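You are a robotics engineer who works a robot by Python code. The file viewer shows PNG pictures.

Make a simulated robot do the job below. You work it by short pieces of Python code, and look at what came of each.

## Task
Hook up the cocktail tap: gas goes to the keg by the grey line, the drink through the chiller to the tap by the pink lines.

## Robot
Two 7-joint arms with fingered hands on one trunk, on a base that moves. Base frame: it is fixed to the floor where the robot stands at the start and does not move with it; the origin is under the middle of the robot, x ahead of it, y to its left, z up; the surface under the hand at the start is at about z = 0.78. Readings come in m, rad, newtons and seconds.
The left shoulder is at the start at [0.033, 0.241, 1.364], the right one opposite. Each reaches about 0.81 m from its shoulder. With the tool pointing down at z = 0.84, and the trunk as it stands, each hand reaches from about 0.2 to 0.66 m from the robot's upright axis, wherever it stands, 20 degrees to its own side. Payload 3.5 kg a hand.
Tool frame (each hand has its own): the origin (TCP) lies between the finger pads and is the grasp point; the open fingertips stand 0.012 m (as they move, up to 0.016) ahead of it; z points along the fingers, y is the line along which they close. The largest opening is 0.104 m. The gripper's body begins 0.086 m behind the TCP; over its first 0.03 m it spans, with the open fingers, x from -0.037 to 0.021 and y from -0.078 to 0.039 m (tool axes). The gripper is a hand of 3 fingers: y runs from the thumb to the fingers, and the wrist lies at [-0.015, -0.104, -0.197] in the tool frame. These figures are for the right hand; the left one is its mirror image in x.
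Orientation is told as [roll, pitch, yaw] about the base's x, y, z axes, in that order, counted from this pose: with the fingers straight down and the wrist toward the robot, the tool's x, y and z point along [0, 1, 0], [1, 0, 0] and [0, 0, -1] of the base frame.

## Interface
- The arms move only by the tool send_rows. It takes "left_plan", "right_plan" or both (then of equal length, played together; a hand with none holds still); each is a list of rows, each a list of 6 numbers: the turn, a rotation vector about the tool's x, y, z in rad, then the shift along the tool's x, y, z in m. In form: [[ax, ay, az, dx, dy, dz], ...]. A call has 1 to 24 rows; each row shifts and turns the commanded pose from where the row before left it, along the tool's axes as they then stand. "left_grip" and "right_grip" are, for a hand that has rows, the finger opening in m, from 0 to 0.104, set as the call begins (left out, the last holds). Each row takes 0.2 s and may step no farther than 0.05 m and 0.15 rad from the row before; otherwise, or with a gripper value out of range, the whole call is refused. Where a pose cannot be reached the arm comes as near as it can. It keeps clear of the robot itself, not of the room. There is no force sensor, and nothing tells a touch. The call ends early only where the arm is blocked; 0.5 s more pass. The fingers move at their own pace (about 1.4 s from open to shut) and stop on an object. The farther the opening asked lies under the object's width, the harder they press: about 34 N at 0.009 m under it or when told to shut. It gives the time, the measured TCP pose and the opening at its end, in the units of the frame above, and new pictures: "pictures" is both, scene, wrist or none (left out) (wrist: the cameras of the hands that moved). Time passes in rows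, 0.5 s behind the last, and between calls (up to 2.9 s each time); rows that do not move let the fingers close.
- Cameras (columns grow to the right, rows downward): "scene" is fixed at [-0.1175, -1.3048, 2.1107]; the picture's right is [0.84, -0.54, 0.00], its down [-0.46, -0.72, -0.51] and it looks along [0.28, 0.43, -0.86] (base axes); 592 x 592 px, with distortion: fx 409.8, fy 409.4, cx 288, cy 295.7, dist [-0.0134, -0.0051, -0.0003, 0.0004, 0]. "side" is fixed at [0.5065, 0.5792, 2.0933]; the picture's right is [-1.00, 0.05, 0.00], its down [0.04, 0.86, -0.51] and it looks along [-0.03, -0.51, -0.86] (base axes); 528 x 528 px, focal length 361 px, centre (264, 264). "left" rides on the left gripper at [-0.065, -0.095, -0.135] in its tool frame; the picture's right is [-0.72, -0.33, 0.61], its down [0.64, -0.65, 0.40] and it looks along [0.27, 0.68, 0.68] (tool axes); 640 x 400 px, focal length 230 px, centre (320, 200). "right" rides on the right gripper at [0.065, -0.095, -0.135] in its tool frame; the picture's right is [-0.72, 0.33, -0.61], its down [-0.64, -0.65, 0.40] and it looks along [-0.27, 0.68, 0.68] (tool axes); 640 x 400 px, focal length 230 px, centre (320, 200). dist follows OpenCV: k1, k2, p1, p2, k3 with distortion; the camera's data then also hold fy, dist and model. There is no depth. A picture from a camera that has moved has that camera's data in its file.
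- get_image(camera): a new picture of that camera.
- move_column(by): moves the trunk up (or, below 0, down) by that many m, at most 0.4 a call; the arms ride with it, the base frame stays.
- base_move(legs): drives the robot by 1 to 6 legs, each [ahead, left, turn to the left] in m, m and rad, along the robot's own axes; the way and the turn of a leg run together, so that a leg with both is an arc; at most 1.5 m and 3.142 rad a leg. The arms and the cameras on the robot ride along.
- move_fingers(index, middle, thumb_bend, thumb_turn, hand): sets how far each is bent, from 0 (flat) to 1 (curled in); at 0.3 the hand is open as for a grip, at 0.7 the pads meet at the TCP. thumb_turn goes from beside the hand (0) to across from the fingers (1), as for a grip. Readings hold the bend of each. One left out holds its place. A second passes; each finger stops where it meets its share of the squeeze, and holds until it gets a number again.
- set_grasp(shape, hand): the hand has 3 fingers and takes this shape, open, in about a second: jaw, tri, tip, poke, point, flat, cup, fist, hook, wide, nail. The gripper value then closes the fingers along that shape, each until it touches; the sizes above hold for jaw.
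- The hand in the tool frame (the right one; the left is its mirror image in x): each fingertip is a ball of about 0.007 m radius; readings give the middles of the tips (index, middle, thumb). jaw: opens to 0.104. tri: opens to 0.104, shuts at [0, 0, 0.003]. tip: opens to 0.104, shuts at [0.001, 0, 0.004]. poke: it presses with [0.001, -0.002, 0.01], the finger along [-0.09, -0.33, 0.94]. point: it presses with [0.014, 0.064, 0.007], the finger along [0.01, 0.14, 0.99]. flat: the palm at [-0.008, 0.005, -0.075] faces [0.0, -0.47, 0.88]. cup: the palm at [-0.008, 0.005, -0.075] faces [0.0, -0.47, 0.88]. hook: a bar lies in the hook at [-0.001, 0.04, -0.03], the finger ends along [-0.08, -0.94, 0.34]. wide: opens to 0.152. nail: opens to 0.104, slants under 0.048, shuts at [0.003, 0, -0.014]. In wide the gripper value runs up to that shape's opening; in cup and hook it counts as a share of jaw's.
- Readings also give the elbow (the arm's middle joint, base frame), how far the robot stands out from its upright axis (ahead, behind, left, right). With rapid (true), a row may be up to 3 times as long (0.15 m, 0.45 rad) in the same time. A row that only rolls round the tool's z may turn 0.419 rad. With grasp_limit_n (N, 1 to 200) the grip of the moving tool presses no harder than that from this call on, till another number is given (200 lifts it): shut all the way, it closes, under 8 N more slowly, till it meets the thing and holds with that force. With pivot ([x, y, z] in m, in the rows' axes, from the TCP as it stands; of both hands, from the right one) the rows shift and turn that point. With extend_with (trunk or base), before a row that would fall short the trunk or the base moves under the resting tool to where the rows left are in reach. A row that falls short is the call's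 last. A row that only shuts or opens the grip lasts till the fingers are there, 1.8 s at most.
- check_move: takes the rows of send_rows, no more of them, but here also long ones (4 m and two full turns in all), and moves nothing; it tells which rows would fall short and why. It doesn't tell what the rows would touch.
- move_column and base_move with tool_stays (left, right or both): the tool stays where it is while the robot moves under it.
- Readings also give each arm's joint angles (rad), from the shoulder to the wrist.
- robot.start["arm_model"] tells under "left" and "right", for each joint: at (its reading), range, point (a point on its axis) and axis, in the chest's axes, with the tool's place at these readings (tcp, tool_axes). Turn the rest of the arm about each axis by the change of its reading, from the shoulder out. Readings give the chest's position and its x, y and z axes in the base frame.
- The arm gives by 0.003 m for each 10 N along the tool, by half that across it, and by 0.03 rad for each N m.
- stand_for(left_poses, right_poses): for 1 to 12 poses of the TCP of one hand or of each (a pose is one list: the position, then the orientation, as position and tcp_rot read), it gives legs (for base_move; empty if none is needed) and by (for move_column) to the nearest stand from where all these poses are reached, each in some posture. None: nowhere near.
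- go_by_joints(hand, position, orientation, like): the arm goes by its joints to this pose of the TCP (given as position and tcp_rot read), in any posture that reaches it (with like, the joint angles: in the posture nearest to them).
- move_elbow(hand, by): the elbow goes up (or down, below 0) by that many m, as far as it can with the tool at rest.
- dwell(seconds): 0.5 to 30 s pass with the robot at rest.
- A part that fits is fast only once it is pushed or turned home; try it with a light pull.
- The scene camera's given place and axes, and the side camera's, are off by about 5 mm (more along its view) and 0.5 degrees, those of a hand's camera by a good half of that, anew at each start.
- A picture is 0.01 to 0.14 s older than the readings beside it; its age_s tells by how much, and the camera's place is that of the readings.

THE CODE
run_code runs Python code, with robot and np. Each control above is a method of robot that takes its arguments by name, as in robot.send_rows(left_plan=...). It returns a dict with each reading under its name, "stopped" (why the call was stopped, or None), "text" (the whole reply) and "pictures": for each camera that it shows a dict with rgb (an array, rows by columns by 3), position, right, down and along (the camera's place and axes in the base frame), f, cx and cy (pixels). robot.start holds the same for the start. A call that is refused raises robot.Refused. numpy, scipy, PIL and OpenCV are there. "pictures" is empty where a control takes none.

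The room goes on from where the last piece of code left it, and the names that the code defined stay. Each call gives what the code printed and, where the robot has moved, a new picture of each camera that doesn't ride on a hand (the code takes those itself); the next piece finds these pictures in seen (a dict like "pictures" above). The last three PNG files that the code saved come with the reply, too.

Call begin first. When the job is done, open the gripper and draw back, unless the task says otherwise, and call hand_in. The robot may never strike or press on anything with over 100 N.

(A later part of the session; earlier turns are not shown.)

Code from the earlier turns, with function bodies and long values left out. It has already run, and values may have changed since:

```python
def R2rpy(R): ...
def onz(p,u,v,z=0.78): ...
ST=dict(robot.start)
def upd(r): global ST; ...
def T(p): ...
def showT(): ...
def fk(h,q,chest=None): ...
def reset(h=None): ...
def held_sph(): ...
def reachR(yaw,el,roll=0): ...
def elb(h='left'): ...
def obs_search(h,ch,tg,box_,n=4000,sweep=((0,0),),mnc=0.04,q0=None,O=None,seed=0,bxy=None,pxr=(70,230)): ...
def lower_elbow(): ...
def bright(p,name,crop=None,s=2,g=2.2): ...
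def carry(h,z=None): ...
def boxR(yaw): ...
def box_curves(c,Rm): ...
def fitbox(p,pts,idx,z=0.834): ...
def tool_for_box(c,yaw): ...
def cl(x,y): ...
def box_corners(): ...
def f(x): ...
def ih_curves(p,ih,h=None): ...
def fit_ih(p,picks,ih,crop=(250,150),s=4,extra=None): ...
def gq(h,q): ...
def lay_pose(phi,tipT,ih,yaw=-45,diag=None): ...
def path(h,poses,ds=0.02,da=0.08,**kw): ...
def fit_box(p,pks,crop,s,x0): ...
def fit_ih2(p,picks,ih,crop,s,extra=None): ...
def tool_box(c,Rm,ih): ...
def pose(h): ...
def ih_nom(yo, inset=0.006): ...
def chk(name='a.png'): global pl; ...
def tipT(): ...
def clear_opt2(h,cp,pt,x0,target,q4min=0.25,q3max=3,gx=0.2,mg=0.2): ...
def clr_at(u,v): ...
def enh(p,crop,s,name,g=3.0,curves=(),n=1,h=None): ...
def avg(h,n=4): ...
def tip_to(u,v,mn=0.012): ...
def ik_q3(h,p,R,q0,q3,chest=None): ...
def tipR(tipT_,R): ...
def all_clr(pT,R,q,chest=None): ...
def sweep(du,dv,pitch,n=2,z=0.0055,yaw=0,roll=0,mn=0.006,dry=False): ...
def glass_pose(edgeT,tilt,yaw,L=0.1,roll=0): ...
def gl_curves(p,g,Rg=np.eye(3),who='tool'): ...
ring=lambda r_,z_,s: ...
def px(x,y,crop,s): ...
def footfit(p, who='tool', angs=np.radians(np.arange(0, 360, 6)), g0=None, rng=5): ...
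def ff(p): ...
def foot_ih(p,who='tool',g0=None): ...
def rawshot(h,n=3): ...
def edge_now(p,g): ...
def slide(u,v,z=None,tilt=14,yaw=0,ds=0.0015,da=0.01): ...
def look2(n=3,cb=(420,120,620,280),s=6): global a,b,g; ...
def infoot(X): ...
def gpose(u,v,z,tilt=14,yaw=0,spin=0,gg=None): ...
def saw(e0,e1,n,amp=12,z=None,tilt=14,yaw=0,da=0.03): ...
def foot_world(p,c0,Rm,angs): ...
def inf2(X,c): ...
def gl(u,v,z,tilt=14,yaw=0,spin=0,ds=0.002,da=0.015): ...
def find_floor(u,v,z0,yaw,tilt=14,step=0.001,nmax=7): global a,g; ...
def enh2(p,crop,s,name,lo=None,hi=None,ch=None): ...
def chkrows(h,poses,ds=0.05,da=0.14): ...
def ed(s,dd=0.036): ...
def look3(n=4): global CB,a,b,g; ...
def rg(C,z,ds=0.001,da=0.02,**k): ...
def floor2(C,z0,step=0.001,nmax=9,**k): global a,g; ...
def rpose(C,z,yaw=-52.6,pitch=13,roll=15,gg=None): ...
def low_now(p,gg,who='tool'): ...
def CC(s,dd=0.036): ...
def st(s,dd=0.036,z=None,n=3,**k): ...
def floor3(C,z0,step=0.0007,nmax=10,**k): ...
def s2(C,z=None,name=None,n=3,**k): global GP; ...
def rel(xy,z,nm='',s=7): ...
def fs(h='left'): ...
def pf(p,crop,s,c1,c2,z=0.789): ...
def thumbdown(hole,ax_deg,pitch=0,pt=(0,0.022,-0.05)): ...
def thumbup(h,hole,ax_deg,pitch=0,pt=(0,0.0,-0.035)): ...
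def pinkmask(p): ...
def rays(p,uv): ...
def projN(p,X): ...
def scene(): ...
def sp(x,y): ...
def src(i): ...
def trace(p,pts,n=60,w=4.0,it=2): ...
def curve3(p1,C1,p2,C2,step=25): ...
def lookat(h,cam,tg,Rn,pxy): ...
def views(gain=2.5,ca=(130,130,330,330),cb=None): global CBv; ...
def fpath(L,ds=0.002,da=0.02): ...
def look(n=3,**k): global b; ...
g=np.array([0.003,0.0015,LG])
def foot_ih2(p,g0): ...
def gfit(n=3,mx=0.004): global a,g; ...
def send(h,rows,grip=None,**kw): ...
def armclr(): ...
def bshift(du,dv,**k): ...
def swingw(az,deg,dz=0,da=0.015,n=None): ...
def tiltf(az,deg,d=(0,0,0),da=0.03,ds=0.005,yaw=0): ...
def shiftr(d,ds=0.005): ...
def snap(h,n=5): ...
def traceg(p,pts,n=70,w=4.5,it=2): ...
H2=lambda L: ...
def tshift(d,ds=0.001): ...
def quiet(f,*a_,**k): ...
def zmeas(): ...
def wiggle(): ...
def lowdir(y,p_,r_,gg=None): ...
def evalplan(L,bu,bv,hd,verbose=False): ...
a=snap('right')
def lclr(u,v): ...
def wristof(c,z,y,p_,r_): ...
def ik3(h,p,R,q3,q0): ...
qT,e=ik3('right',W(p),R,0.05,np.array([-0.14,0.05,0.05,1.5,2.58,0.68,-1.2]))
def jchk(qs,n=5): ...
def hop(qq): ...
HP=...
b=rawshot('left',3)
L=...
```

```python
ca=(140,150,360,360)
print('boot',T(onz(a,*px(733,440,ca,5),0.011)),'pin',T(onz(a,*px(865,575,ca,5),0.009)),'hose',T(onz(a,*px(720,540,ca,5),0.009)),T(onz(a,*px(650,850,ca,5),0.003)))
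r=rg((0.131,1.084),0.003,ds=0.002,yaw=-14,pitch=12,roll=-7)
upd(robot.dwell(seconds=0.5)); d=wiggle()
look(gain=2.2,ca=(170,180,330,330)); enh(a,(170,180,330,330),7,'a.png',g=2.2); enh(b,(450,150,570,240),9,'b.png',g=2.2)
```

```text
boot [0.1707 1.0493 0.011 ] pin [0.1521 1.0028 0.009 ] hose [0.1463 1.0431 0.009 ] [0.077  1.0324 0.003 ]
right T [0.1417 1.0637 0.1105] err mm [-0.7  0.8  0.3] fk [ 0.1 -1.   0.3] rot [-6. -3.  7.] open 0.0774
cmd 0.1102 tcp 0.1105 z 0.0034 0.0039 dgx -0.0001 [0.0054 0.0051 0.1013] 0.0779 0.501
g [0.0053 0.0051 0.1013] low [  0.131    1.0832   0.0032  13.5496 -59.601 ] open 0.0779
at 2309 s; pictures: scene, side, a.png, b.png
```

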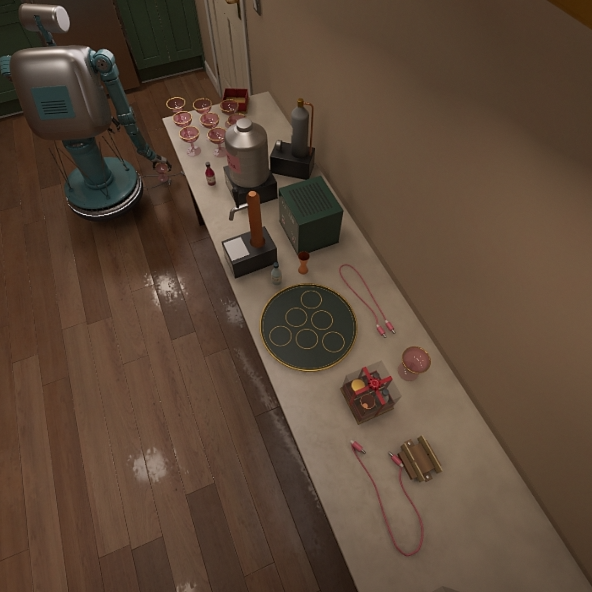

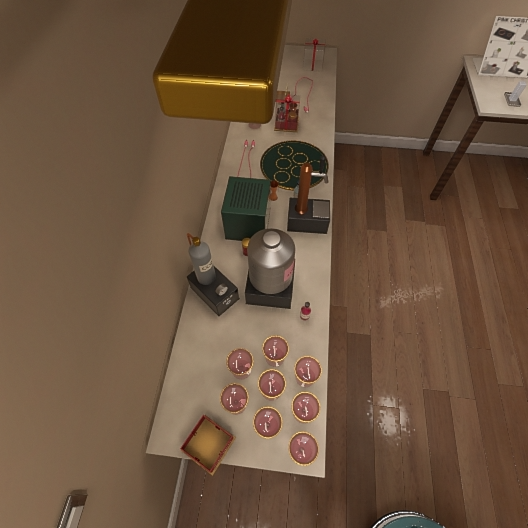

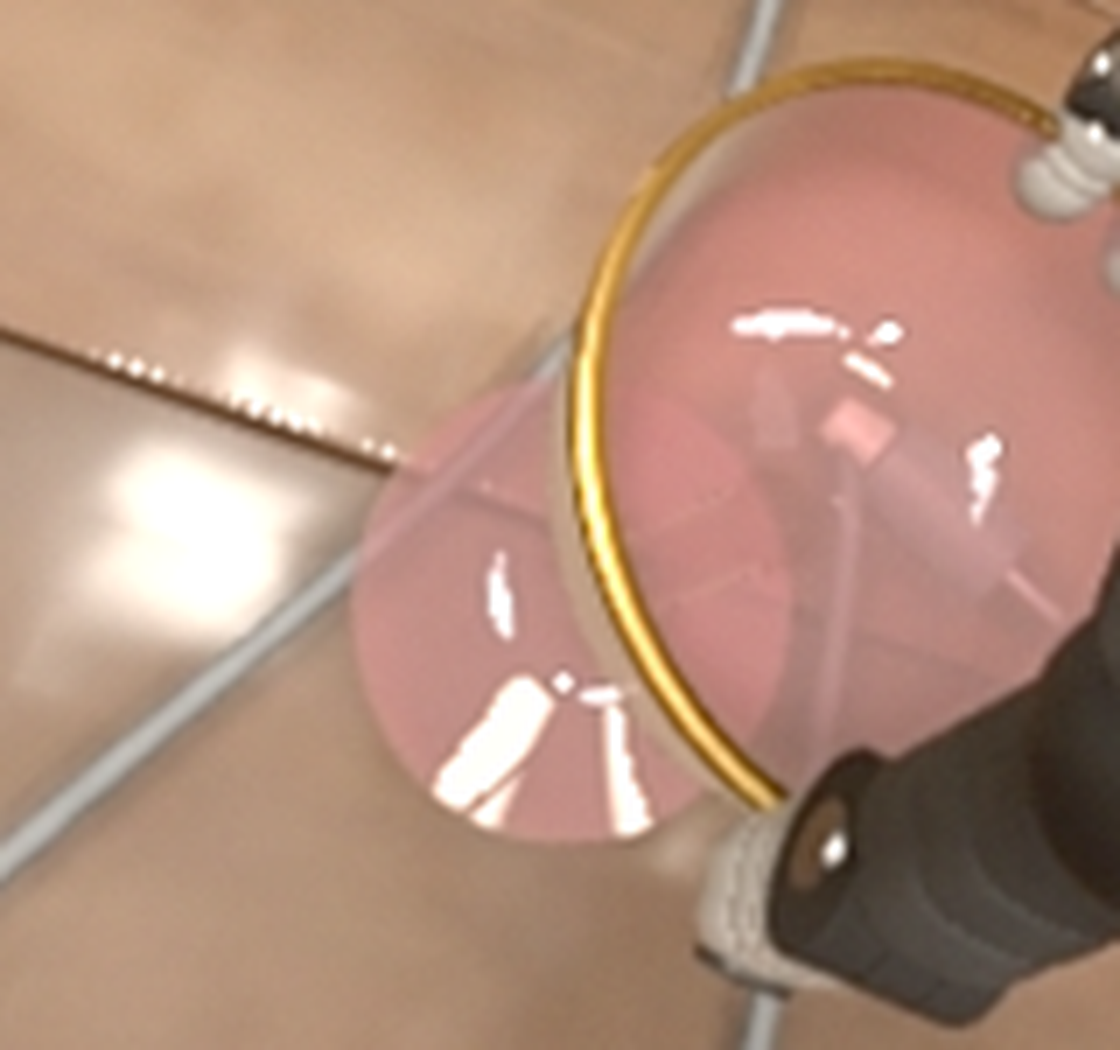

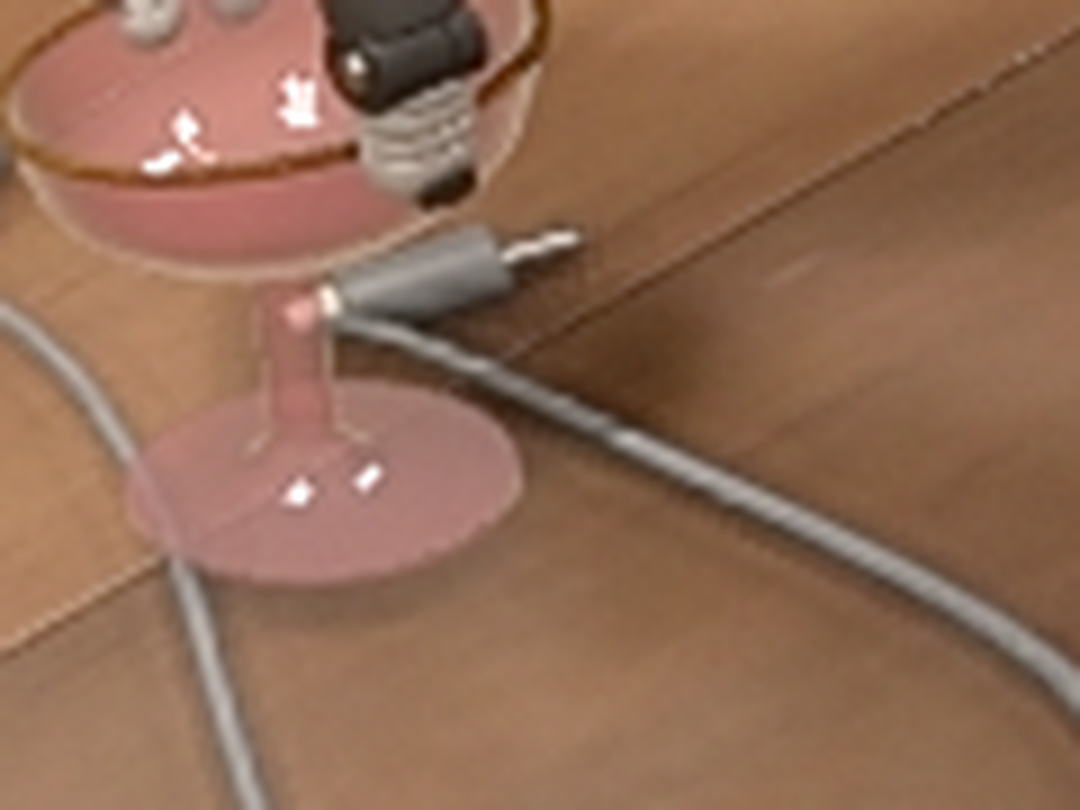

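```python
def lk(cb=(450,150,590,250),sb=8,ca=(170,180,330,330),mx=0.008):
    global b
    gfit(2,mx); b=rawshot('left',2); print('g',g,'low',low_now(a,g),'open',ST['right_opening'],'q',ST['right_joint angles']); enh(a,ca,7,'a.png',g=2.2); enh(b,cb,sb,'b.png',g=2.2)
r=fpath([((0.135,1.0825),0.0005,-14,12,-7),((0.130,1.068),0.0005,-14,12,-7),((0.124,1.053),0.0008,-14,10.5,-3.5)],ds=0.001,da=0.015)
lk()
```

```text
right T [0.1356 1.0397 0.1092] err mm [1.3 1.  2. ] rot [ 0.  4. 11.] q [0.264, 0.058, -0.058, 0.471, 1.965, 0.454, -0.419]
g [0.0066 0.0051 0.1013] low [  0.1254   1.0551   0.002   11.0469 -54.4468] open 0.0779 q [0.264, 0.058, -0.058, 0.471, 1.965, 0.454, -0.419]
at 2316 s; pictures: scene, side, a.png, b.png
```

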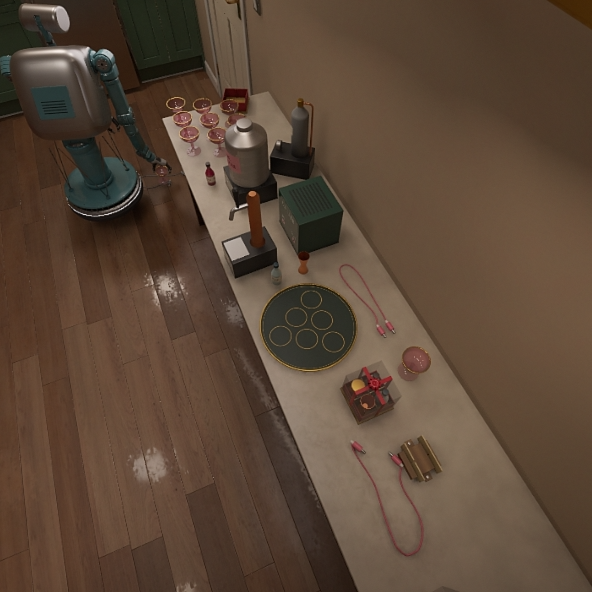

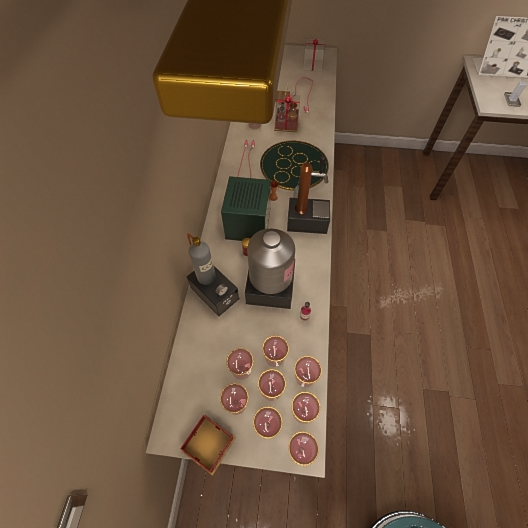

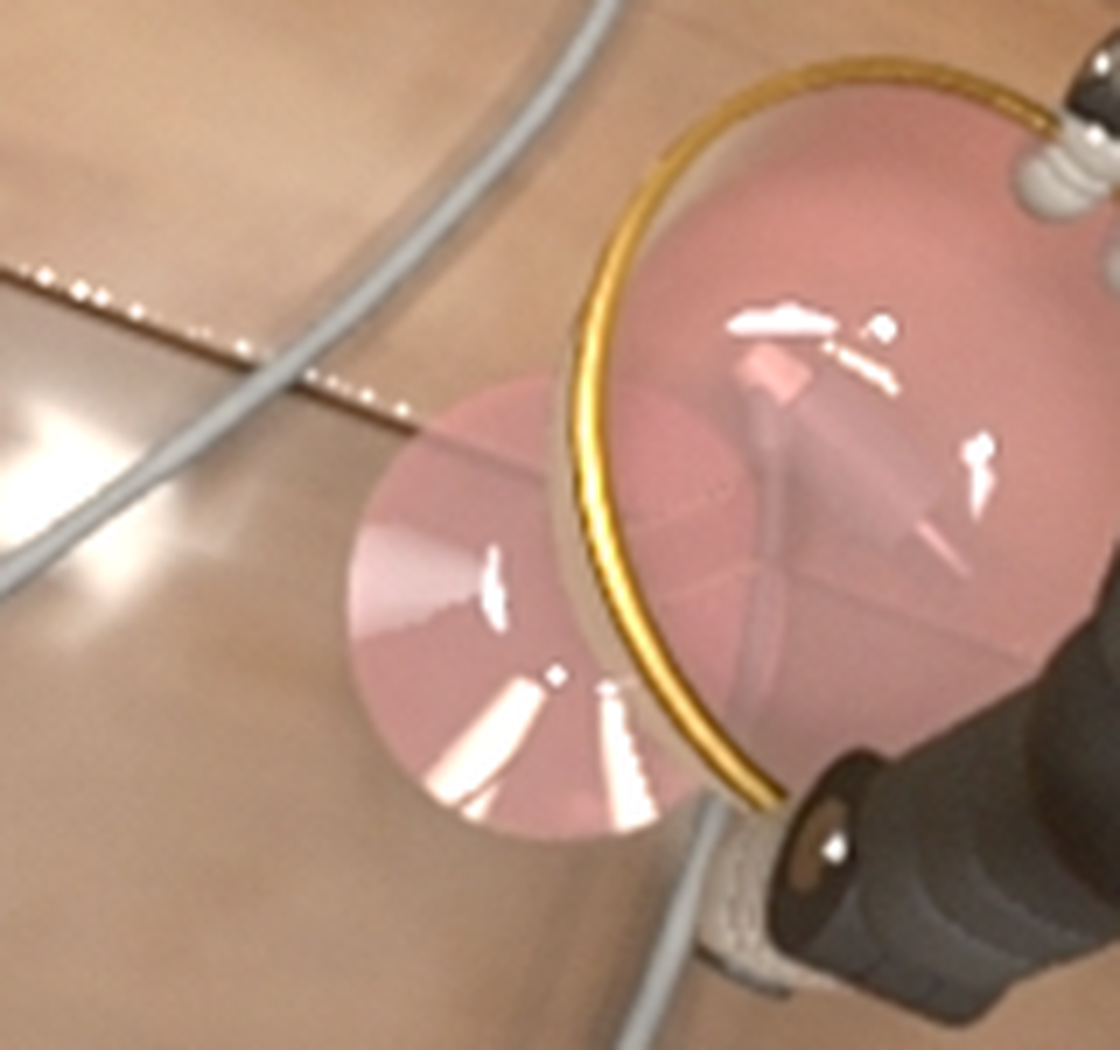

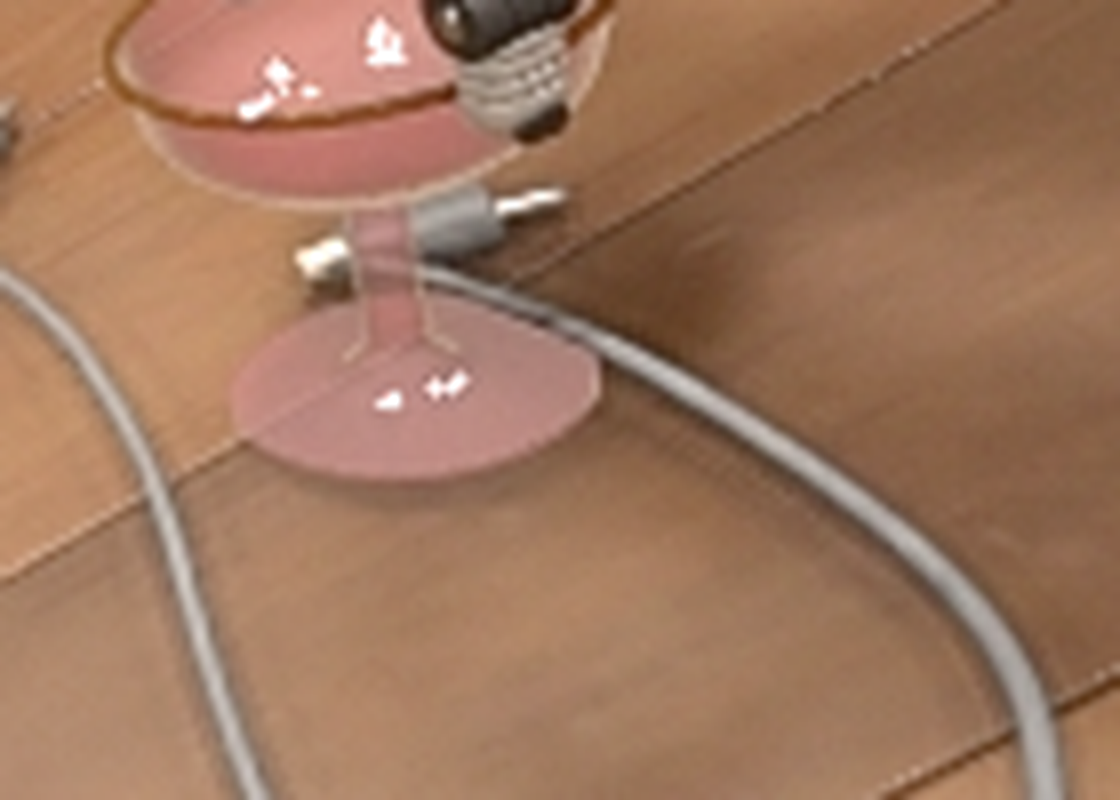

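```python
ca=(170,180,330,330)
print('boot',T(onz(a,*px(772,372,ca,7),0.011)),'pin',T(onz(a,*px(968,575,ca,7),0.009)),'hose',T(onz(a,*px(772,540,ca,7),0.009)),T(onz(a,*px(680,900,ca,7),0.004)))
print(lowdir(-48,12,-4.5))
r=fpath([((0.125,1.055),0.0,-14,10.5,-3.5),((0.128,1.057),0.0,-30,11.5,-4),((0.131,1.060),0.0,-48,12,-4.5)],ds=0.001,da=0.025)
lk()
```

```text
boot [0.1685 1.0387 0.011 ] pin [0.1493 0.9924 0.009 ] hose [0.1426 1.0286 0.009 ] [0.088  1.0228 0.004 ]
(np.float64(-88.4), np.float64(12.7))
right T [0.1317 1.0382 0.1087] err mm [ 0.8 -0.2  1.7] rot [ 1. -5.  4.] q [0.326, -0.021, 0.215, 0.471, 2.257, 0.56, -0.41]
g [0.0054 0.0052 0.1013] low [  0.1312   1.0588   0.0014  12.2731 -86.8339] open 0.0779 q [0.326, -0.021, 0.215, 0.471, 2.257, 0.56, -0.41]
at 2323 s; pictures: scene, side, a.png, b.png
```

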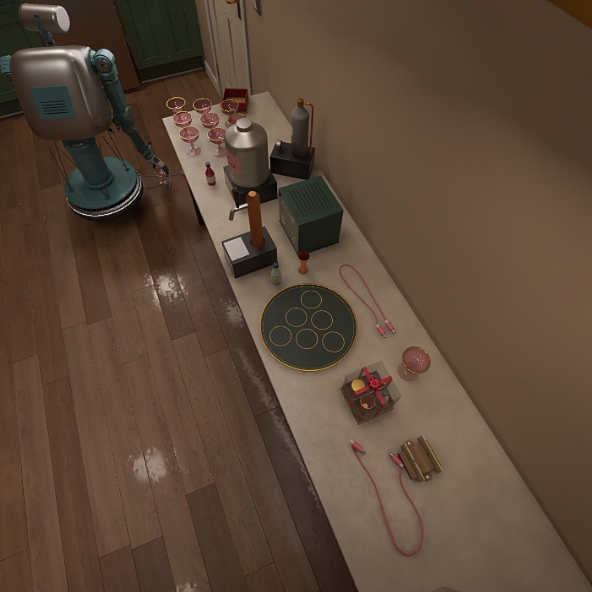

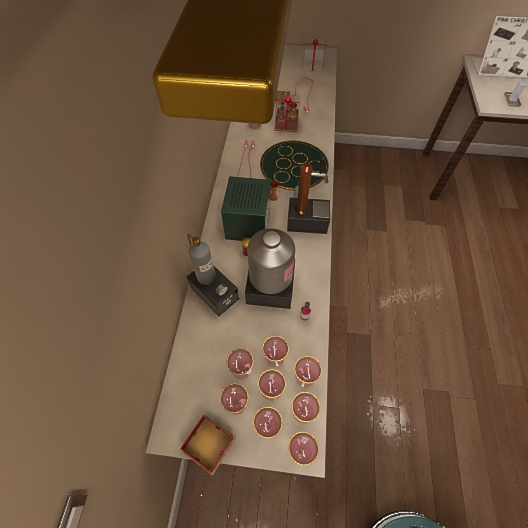

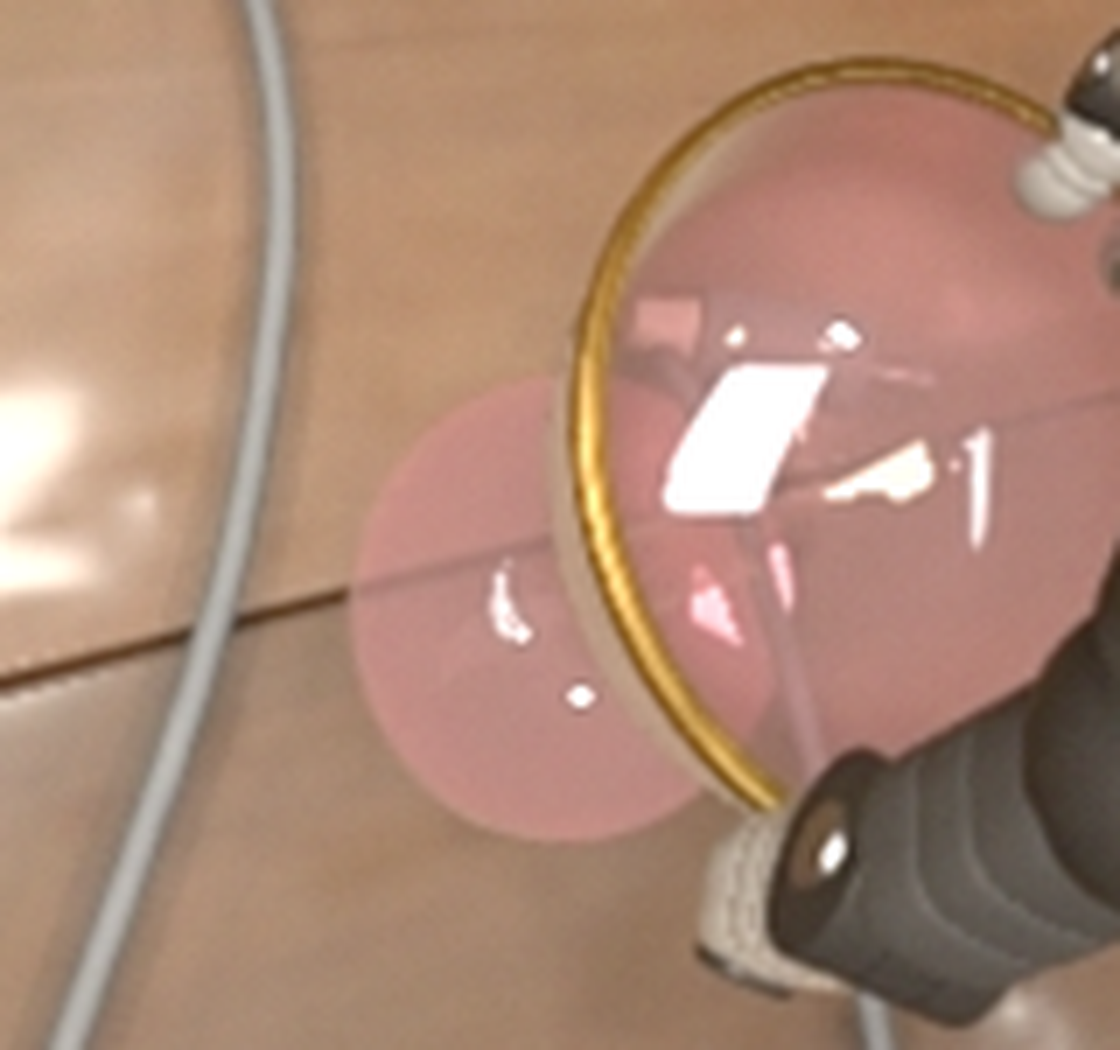

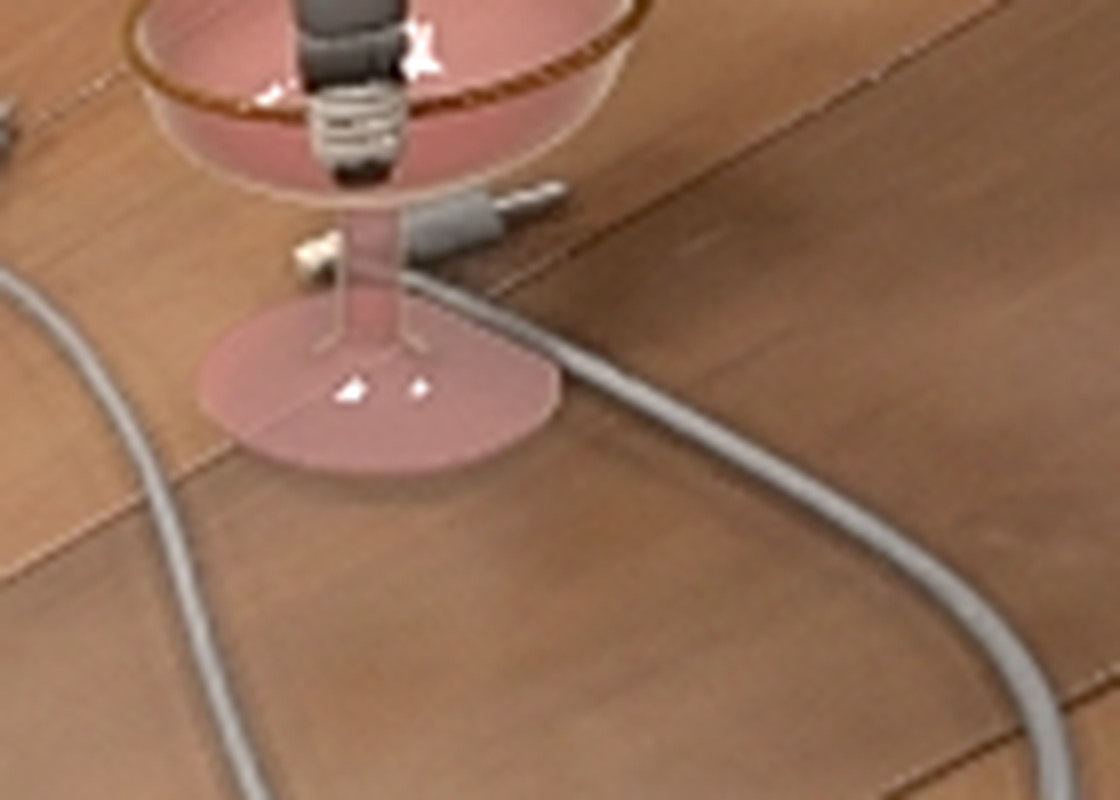

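```python
quiet(shiftr,(0,0,-0.0015),ds=0.0008)
quiet(shiftr,(-0.005,-0.013,-0.0002),ds=0.001)
lk()
```

```text
g [0.005  0.0048 0.1013] low [  0.1247   1.047   -0.0011  12.291  -85.637 ] open 0.0783 q [0.326, -0.016, 0.199, 0.422, 2.203, 0.532, -0.33]
at 2326 s; pictures: scene, side, a.png, b.png
```

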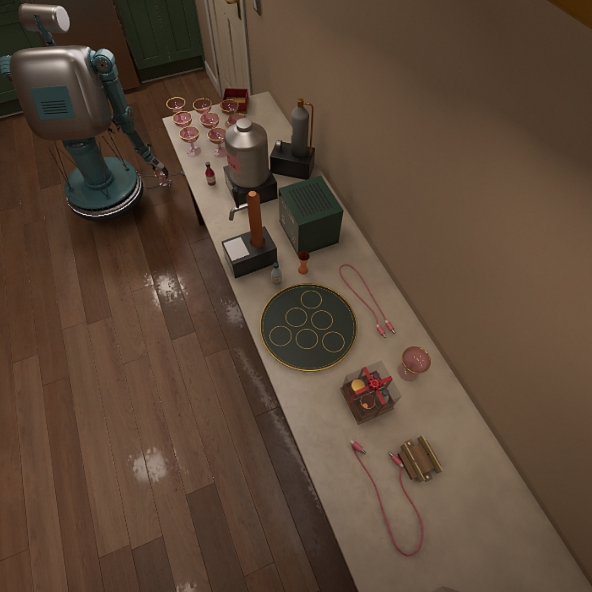

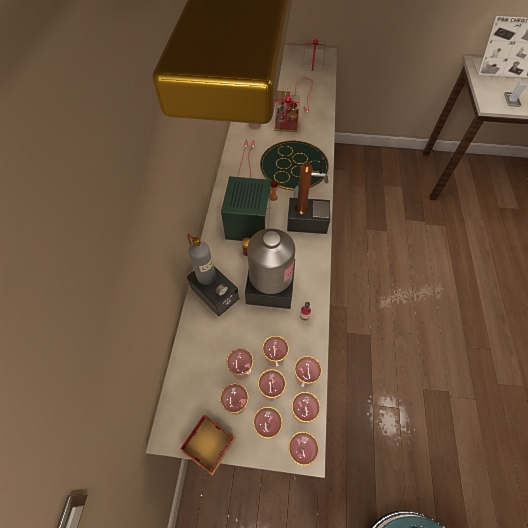

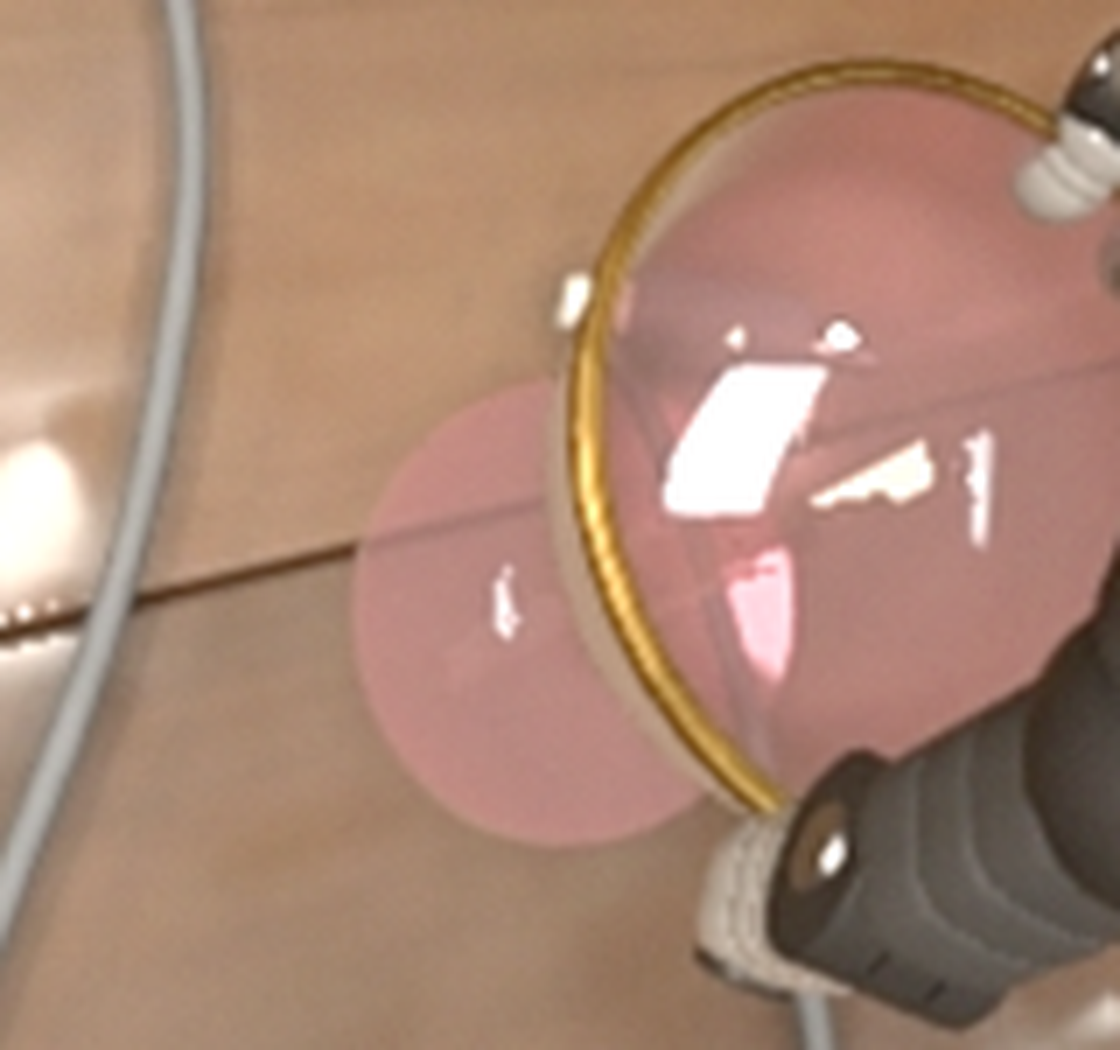

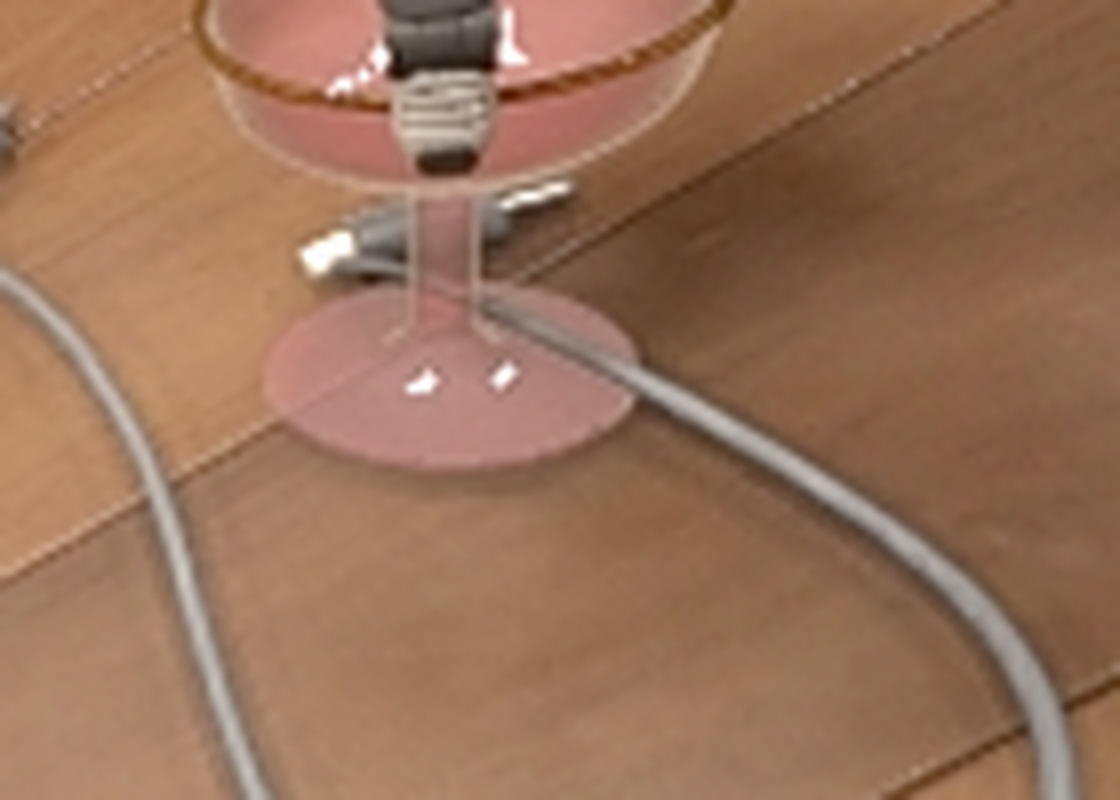

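```python
r=fpath([((0.119,1.033),-0.0012,-48,11.5,-2.5)],ds=0.001,da=0.02)
lk()
```

```text
right T [0.1215 1.0165 0.1047] err mm [-0.8  1.3 -0.5] rot [4. 2. 2.] q [0.321, -0.014, 0.223, 0.421, 2.25, 0.532, -0.405]
gfit rejected None 8
g [0.005  0.0048 0.1013] low [  0.119    1.0348  -0.0016  11.087  -77.4252] open 0.0777 q [0.321, -0.014, 0.223, 0.421, 2.25, 0.532, -0.405]
at 2329 s; pictures: scene, side, a.png, b.png
```

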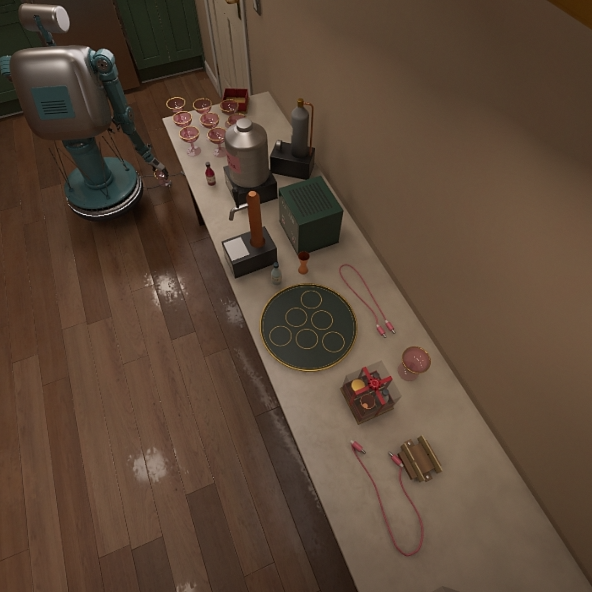

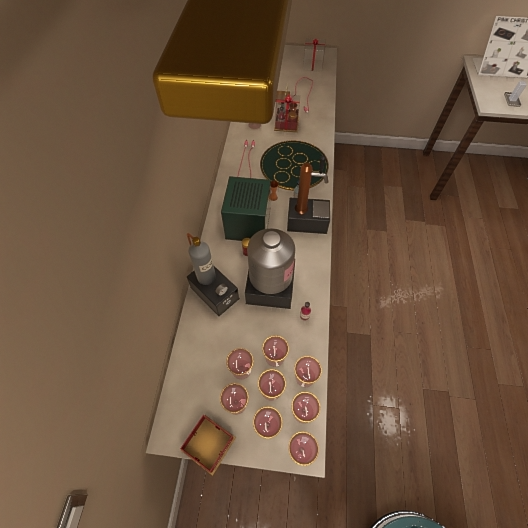

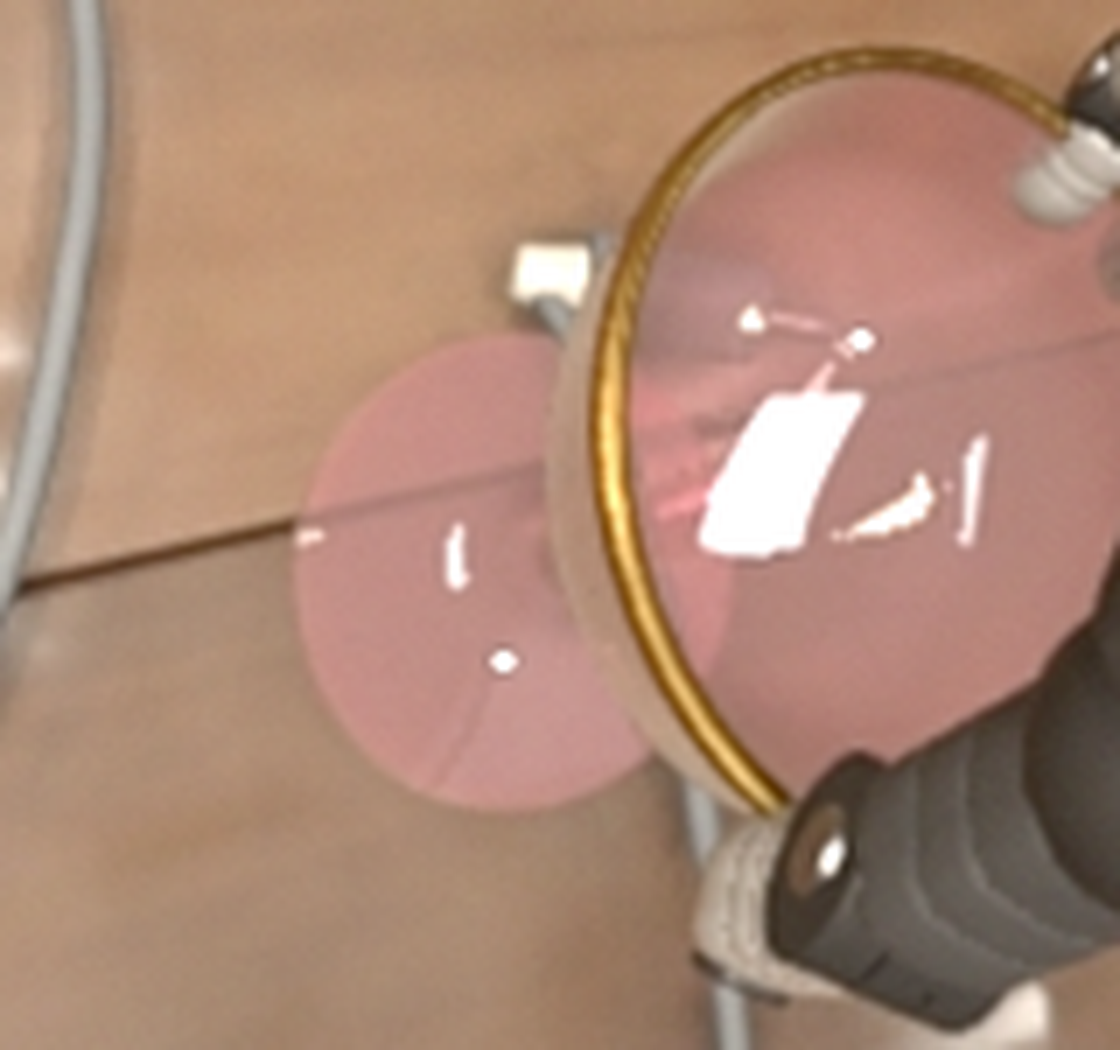

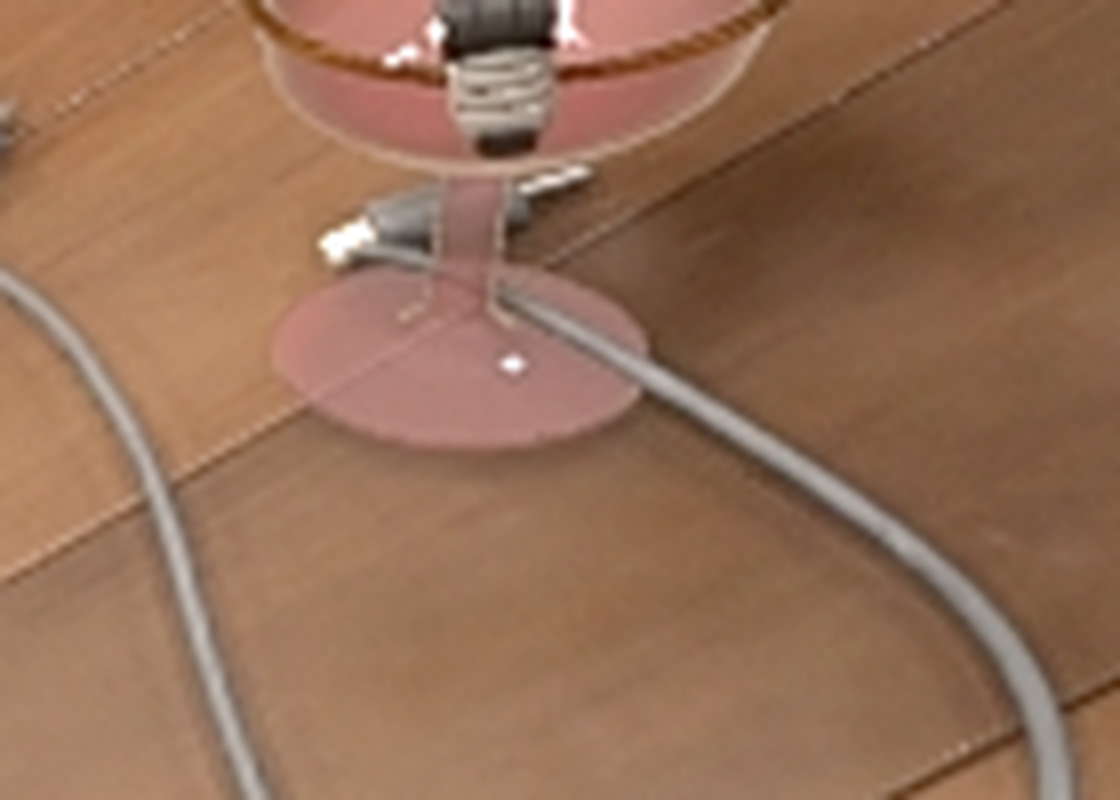

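```python
g=np.array([0.0145,0.004,0.1013]); gfit(2,0.008); c0=low_now(a,g); print(g,c0)
C0=c0[:2]
L=[(C0+[-0.002,-0.004],0.001,-48,11.5,2),(C0+[-0.007,-0.011],0.003,-48,11,10),(C0+[-0.014,-0.018],0.008,-48,10,19)]
print([lowdir(*l[2:]) for l in L]); print([wristof(*l)[0].round(3) for l in L])
txt=chkrows('right',[rpose(c,z,yaw=y,pitch=p_,roll=r_) for c,z,y,p_,r_ in L],ds=0.02,da=0.05); print(txt)
if 'every row' in txt:
    r=fpath(L,ds=0.0015,da=0.015); lk()
```

```text
[0.0152 0.0046 0.1013] [  0.1264   1.0417  -0.0033  14.7601 -97.003 ]
[(np.float64(-82.9), np.float64(11.4)), (np.float64(-38.7), np.float64(9.1)), (np.float64(4.8), np.float64(13.2))]
[array([0.079, 1.06 , 0.323]), array([0.104, 1.083, 0.323]), array([0.128, 1.112, 0.322])]
every row is in reach
right fingertips at the last pose, as now bent (base frame): [[0.332, 0.954, 0.103], [0.319, 0.945, 0.108], [0.28, 1.03, 0.122]]
right T [0.1354 1.0238 0.119 ] err mm [ 0.4 -2.6  3.1] rot [12. -8. -1.] q [0.555, 0.047, 0.531, 0.236, 2.428, 0.754, -1.037]
g [0.0136 0.0049 0.1013] low [ 0.1133  1.0198  0.011  13.1507  5.3956] open 0.078 q [0.555, 0.047, 0.531, 0.236, 2.428, 0.754, -1.037]
at 2336 s; pictures: scene, side, a.png, b.png
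```

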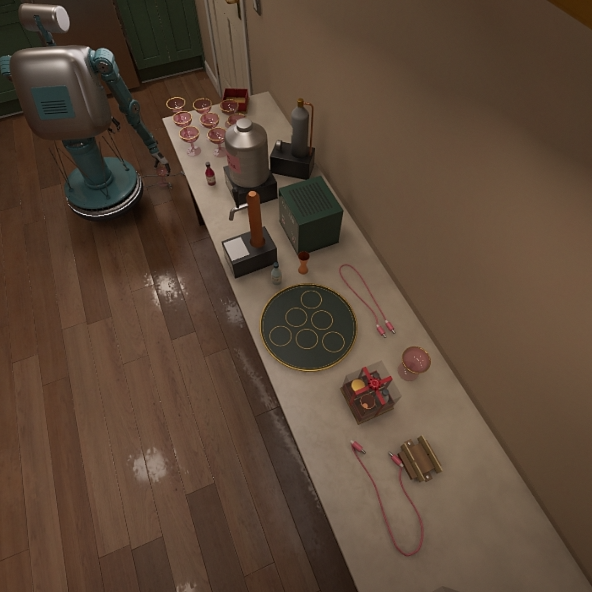

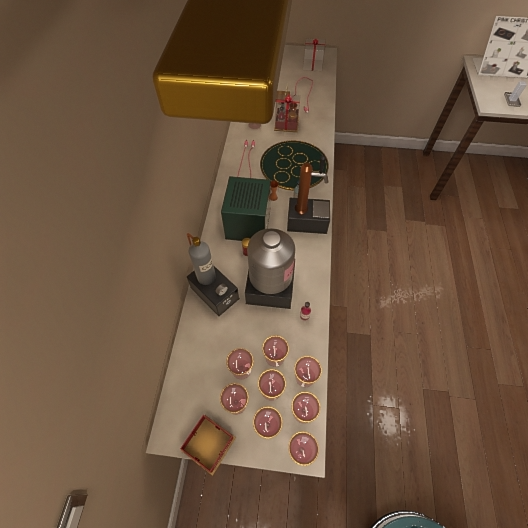

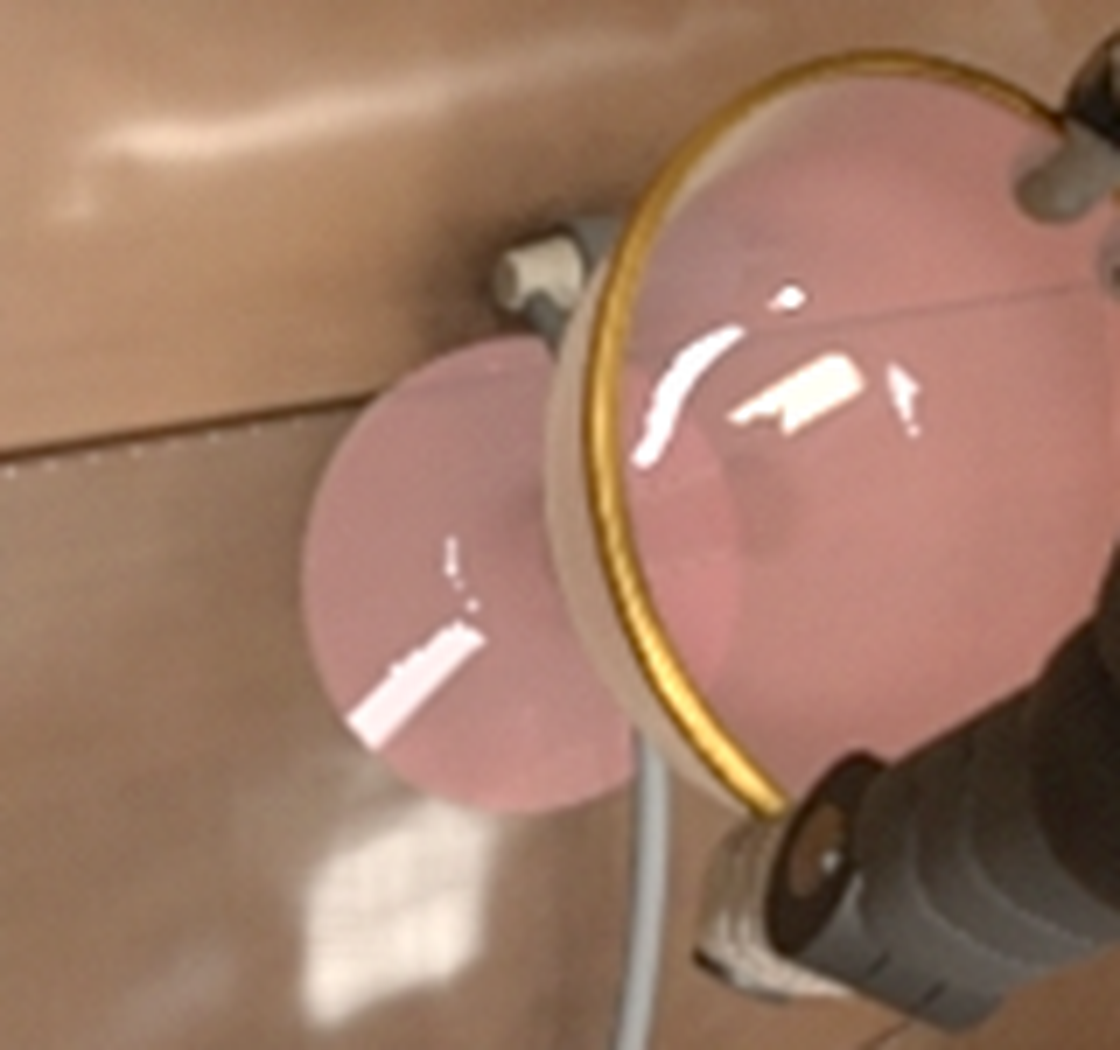

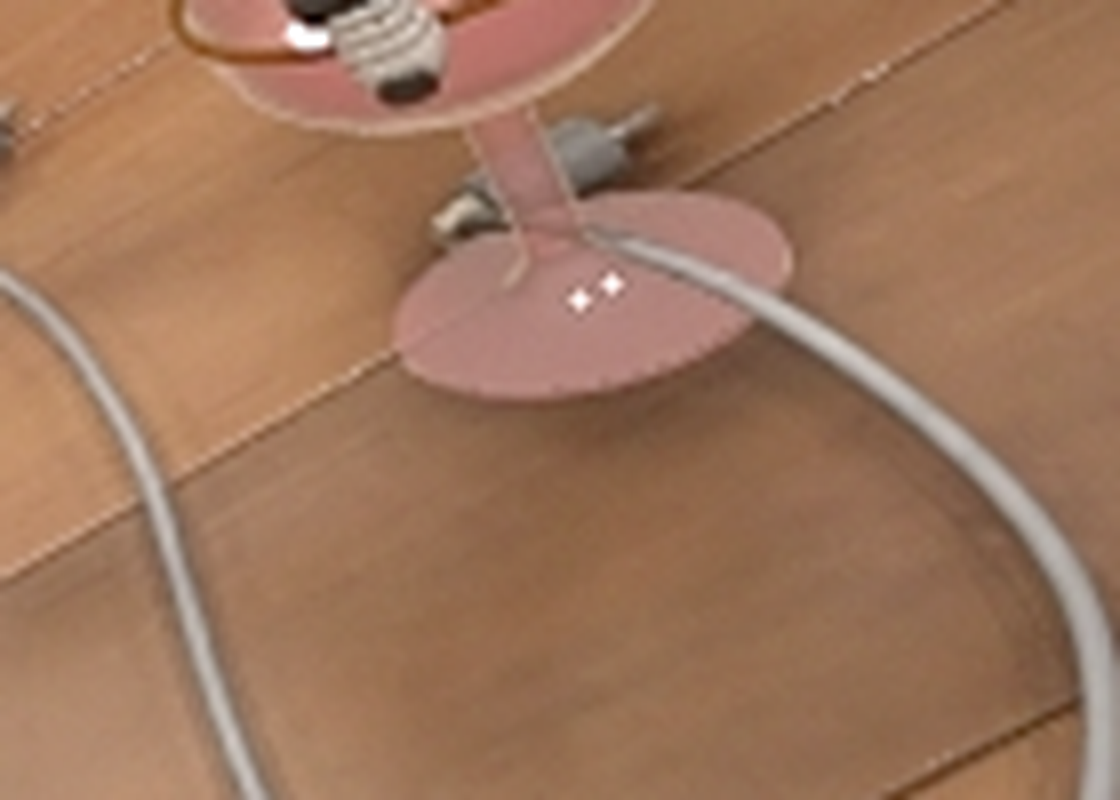

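```python
L=[((0.098,1.018),0.004,-48,10.5,18),((0.08,1.015),0.002,-48,10.5,18)]
print([lowdir(*l[2:]) for l in L]); print([wristof(*l)[0].round(3) for l in L])
r=fpath(L,ds=0.002,da=0.015); lk(cb=(440,130,640,310),sb=5.5,ca=(140,180,330,370))
enh(a,(110,170,340,400),4.5,'a.png',g=2.2)
```

```text
[(np.float64(3.2), np.float64(13.2)), (np.float64(3.2), np.float64(13.2))]
[array([0.113, 1.102, 0.319]), array([0.095, 1.099, 0.317])]
right T [0.1045 1.0135 0.1127] err mm [ 1.7 -3.5  2.9] rot [  8. -12.   2.] q [0.49, 0.005, 0.391, 0.278, 2.496, 0.737, -0.944]
g [0.017  0.0053 0.1013] low [ 0.0849  1.014   0.0041 11.0718 -3.8395] open 0.0795 q [0.49, 0.005, 0.391, 0.278, 2.496, 0.737, -0.944]
at 2341 s; pictures: scene, side, b.png, a.png
```

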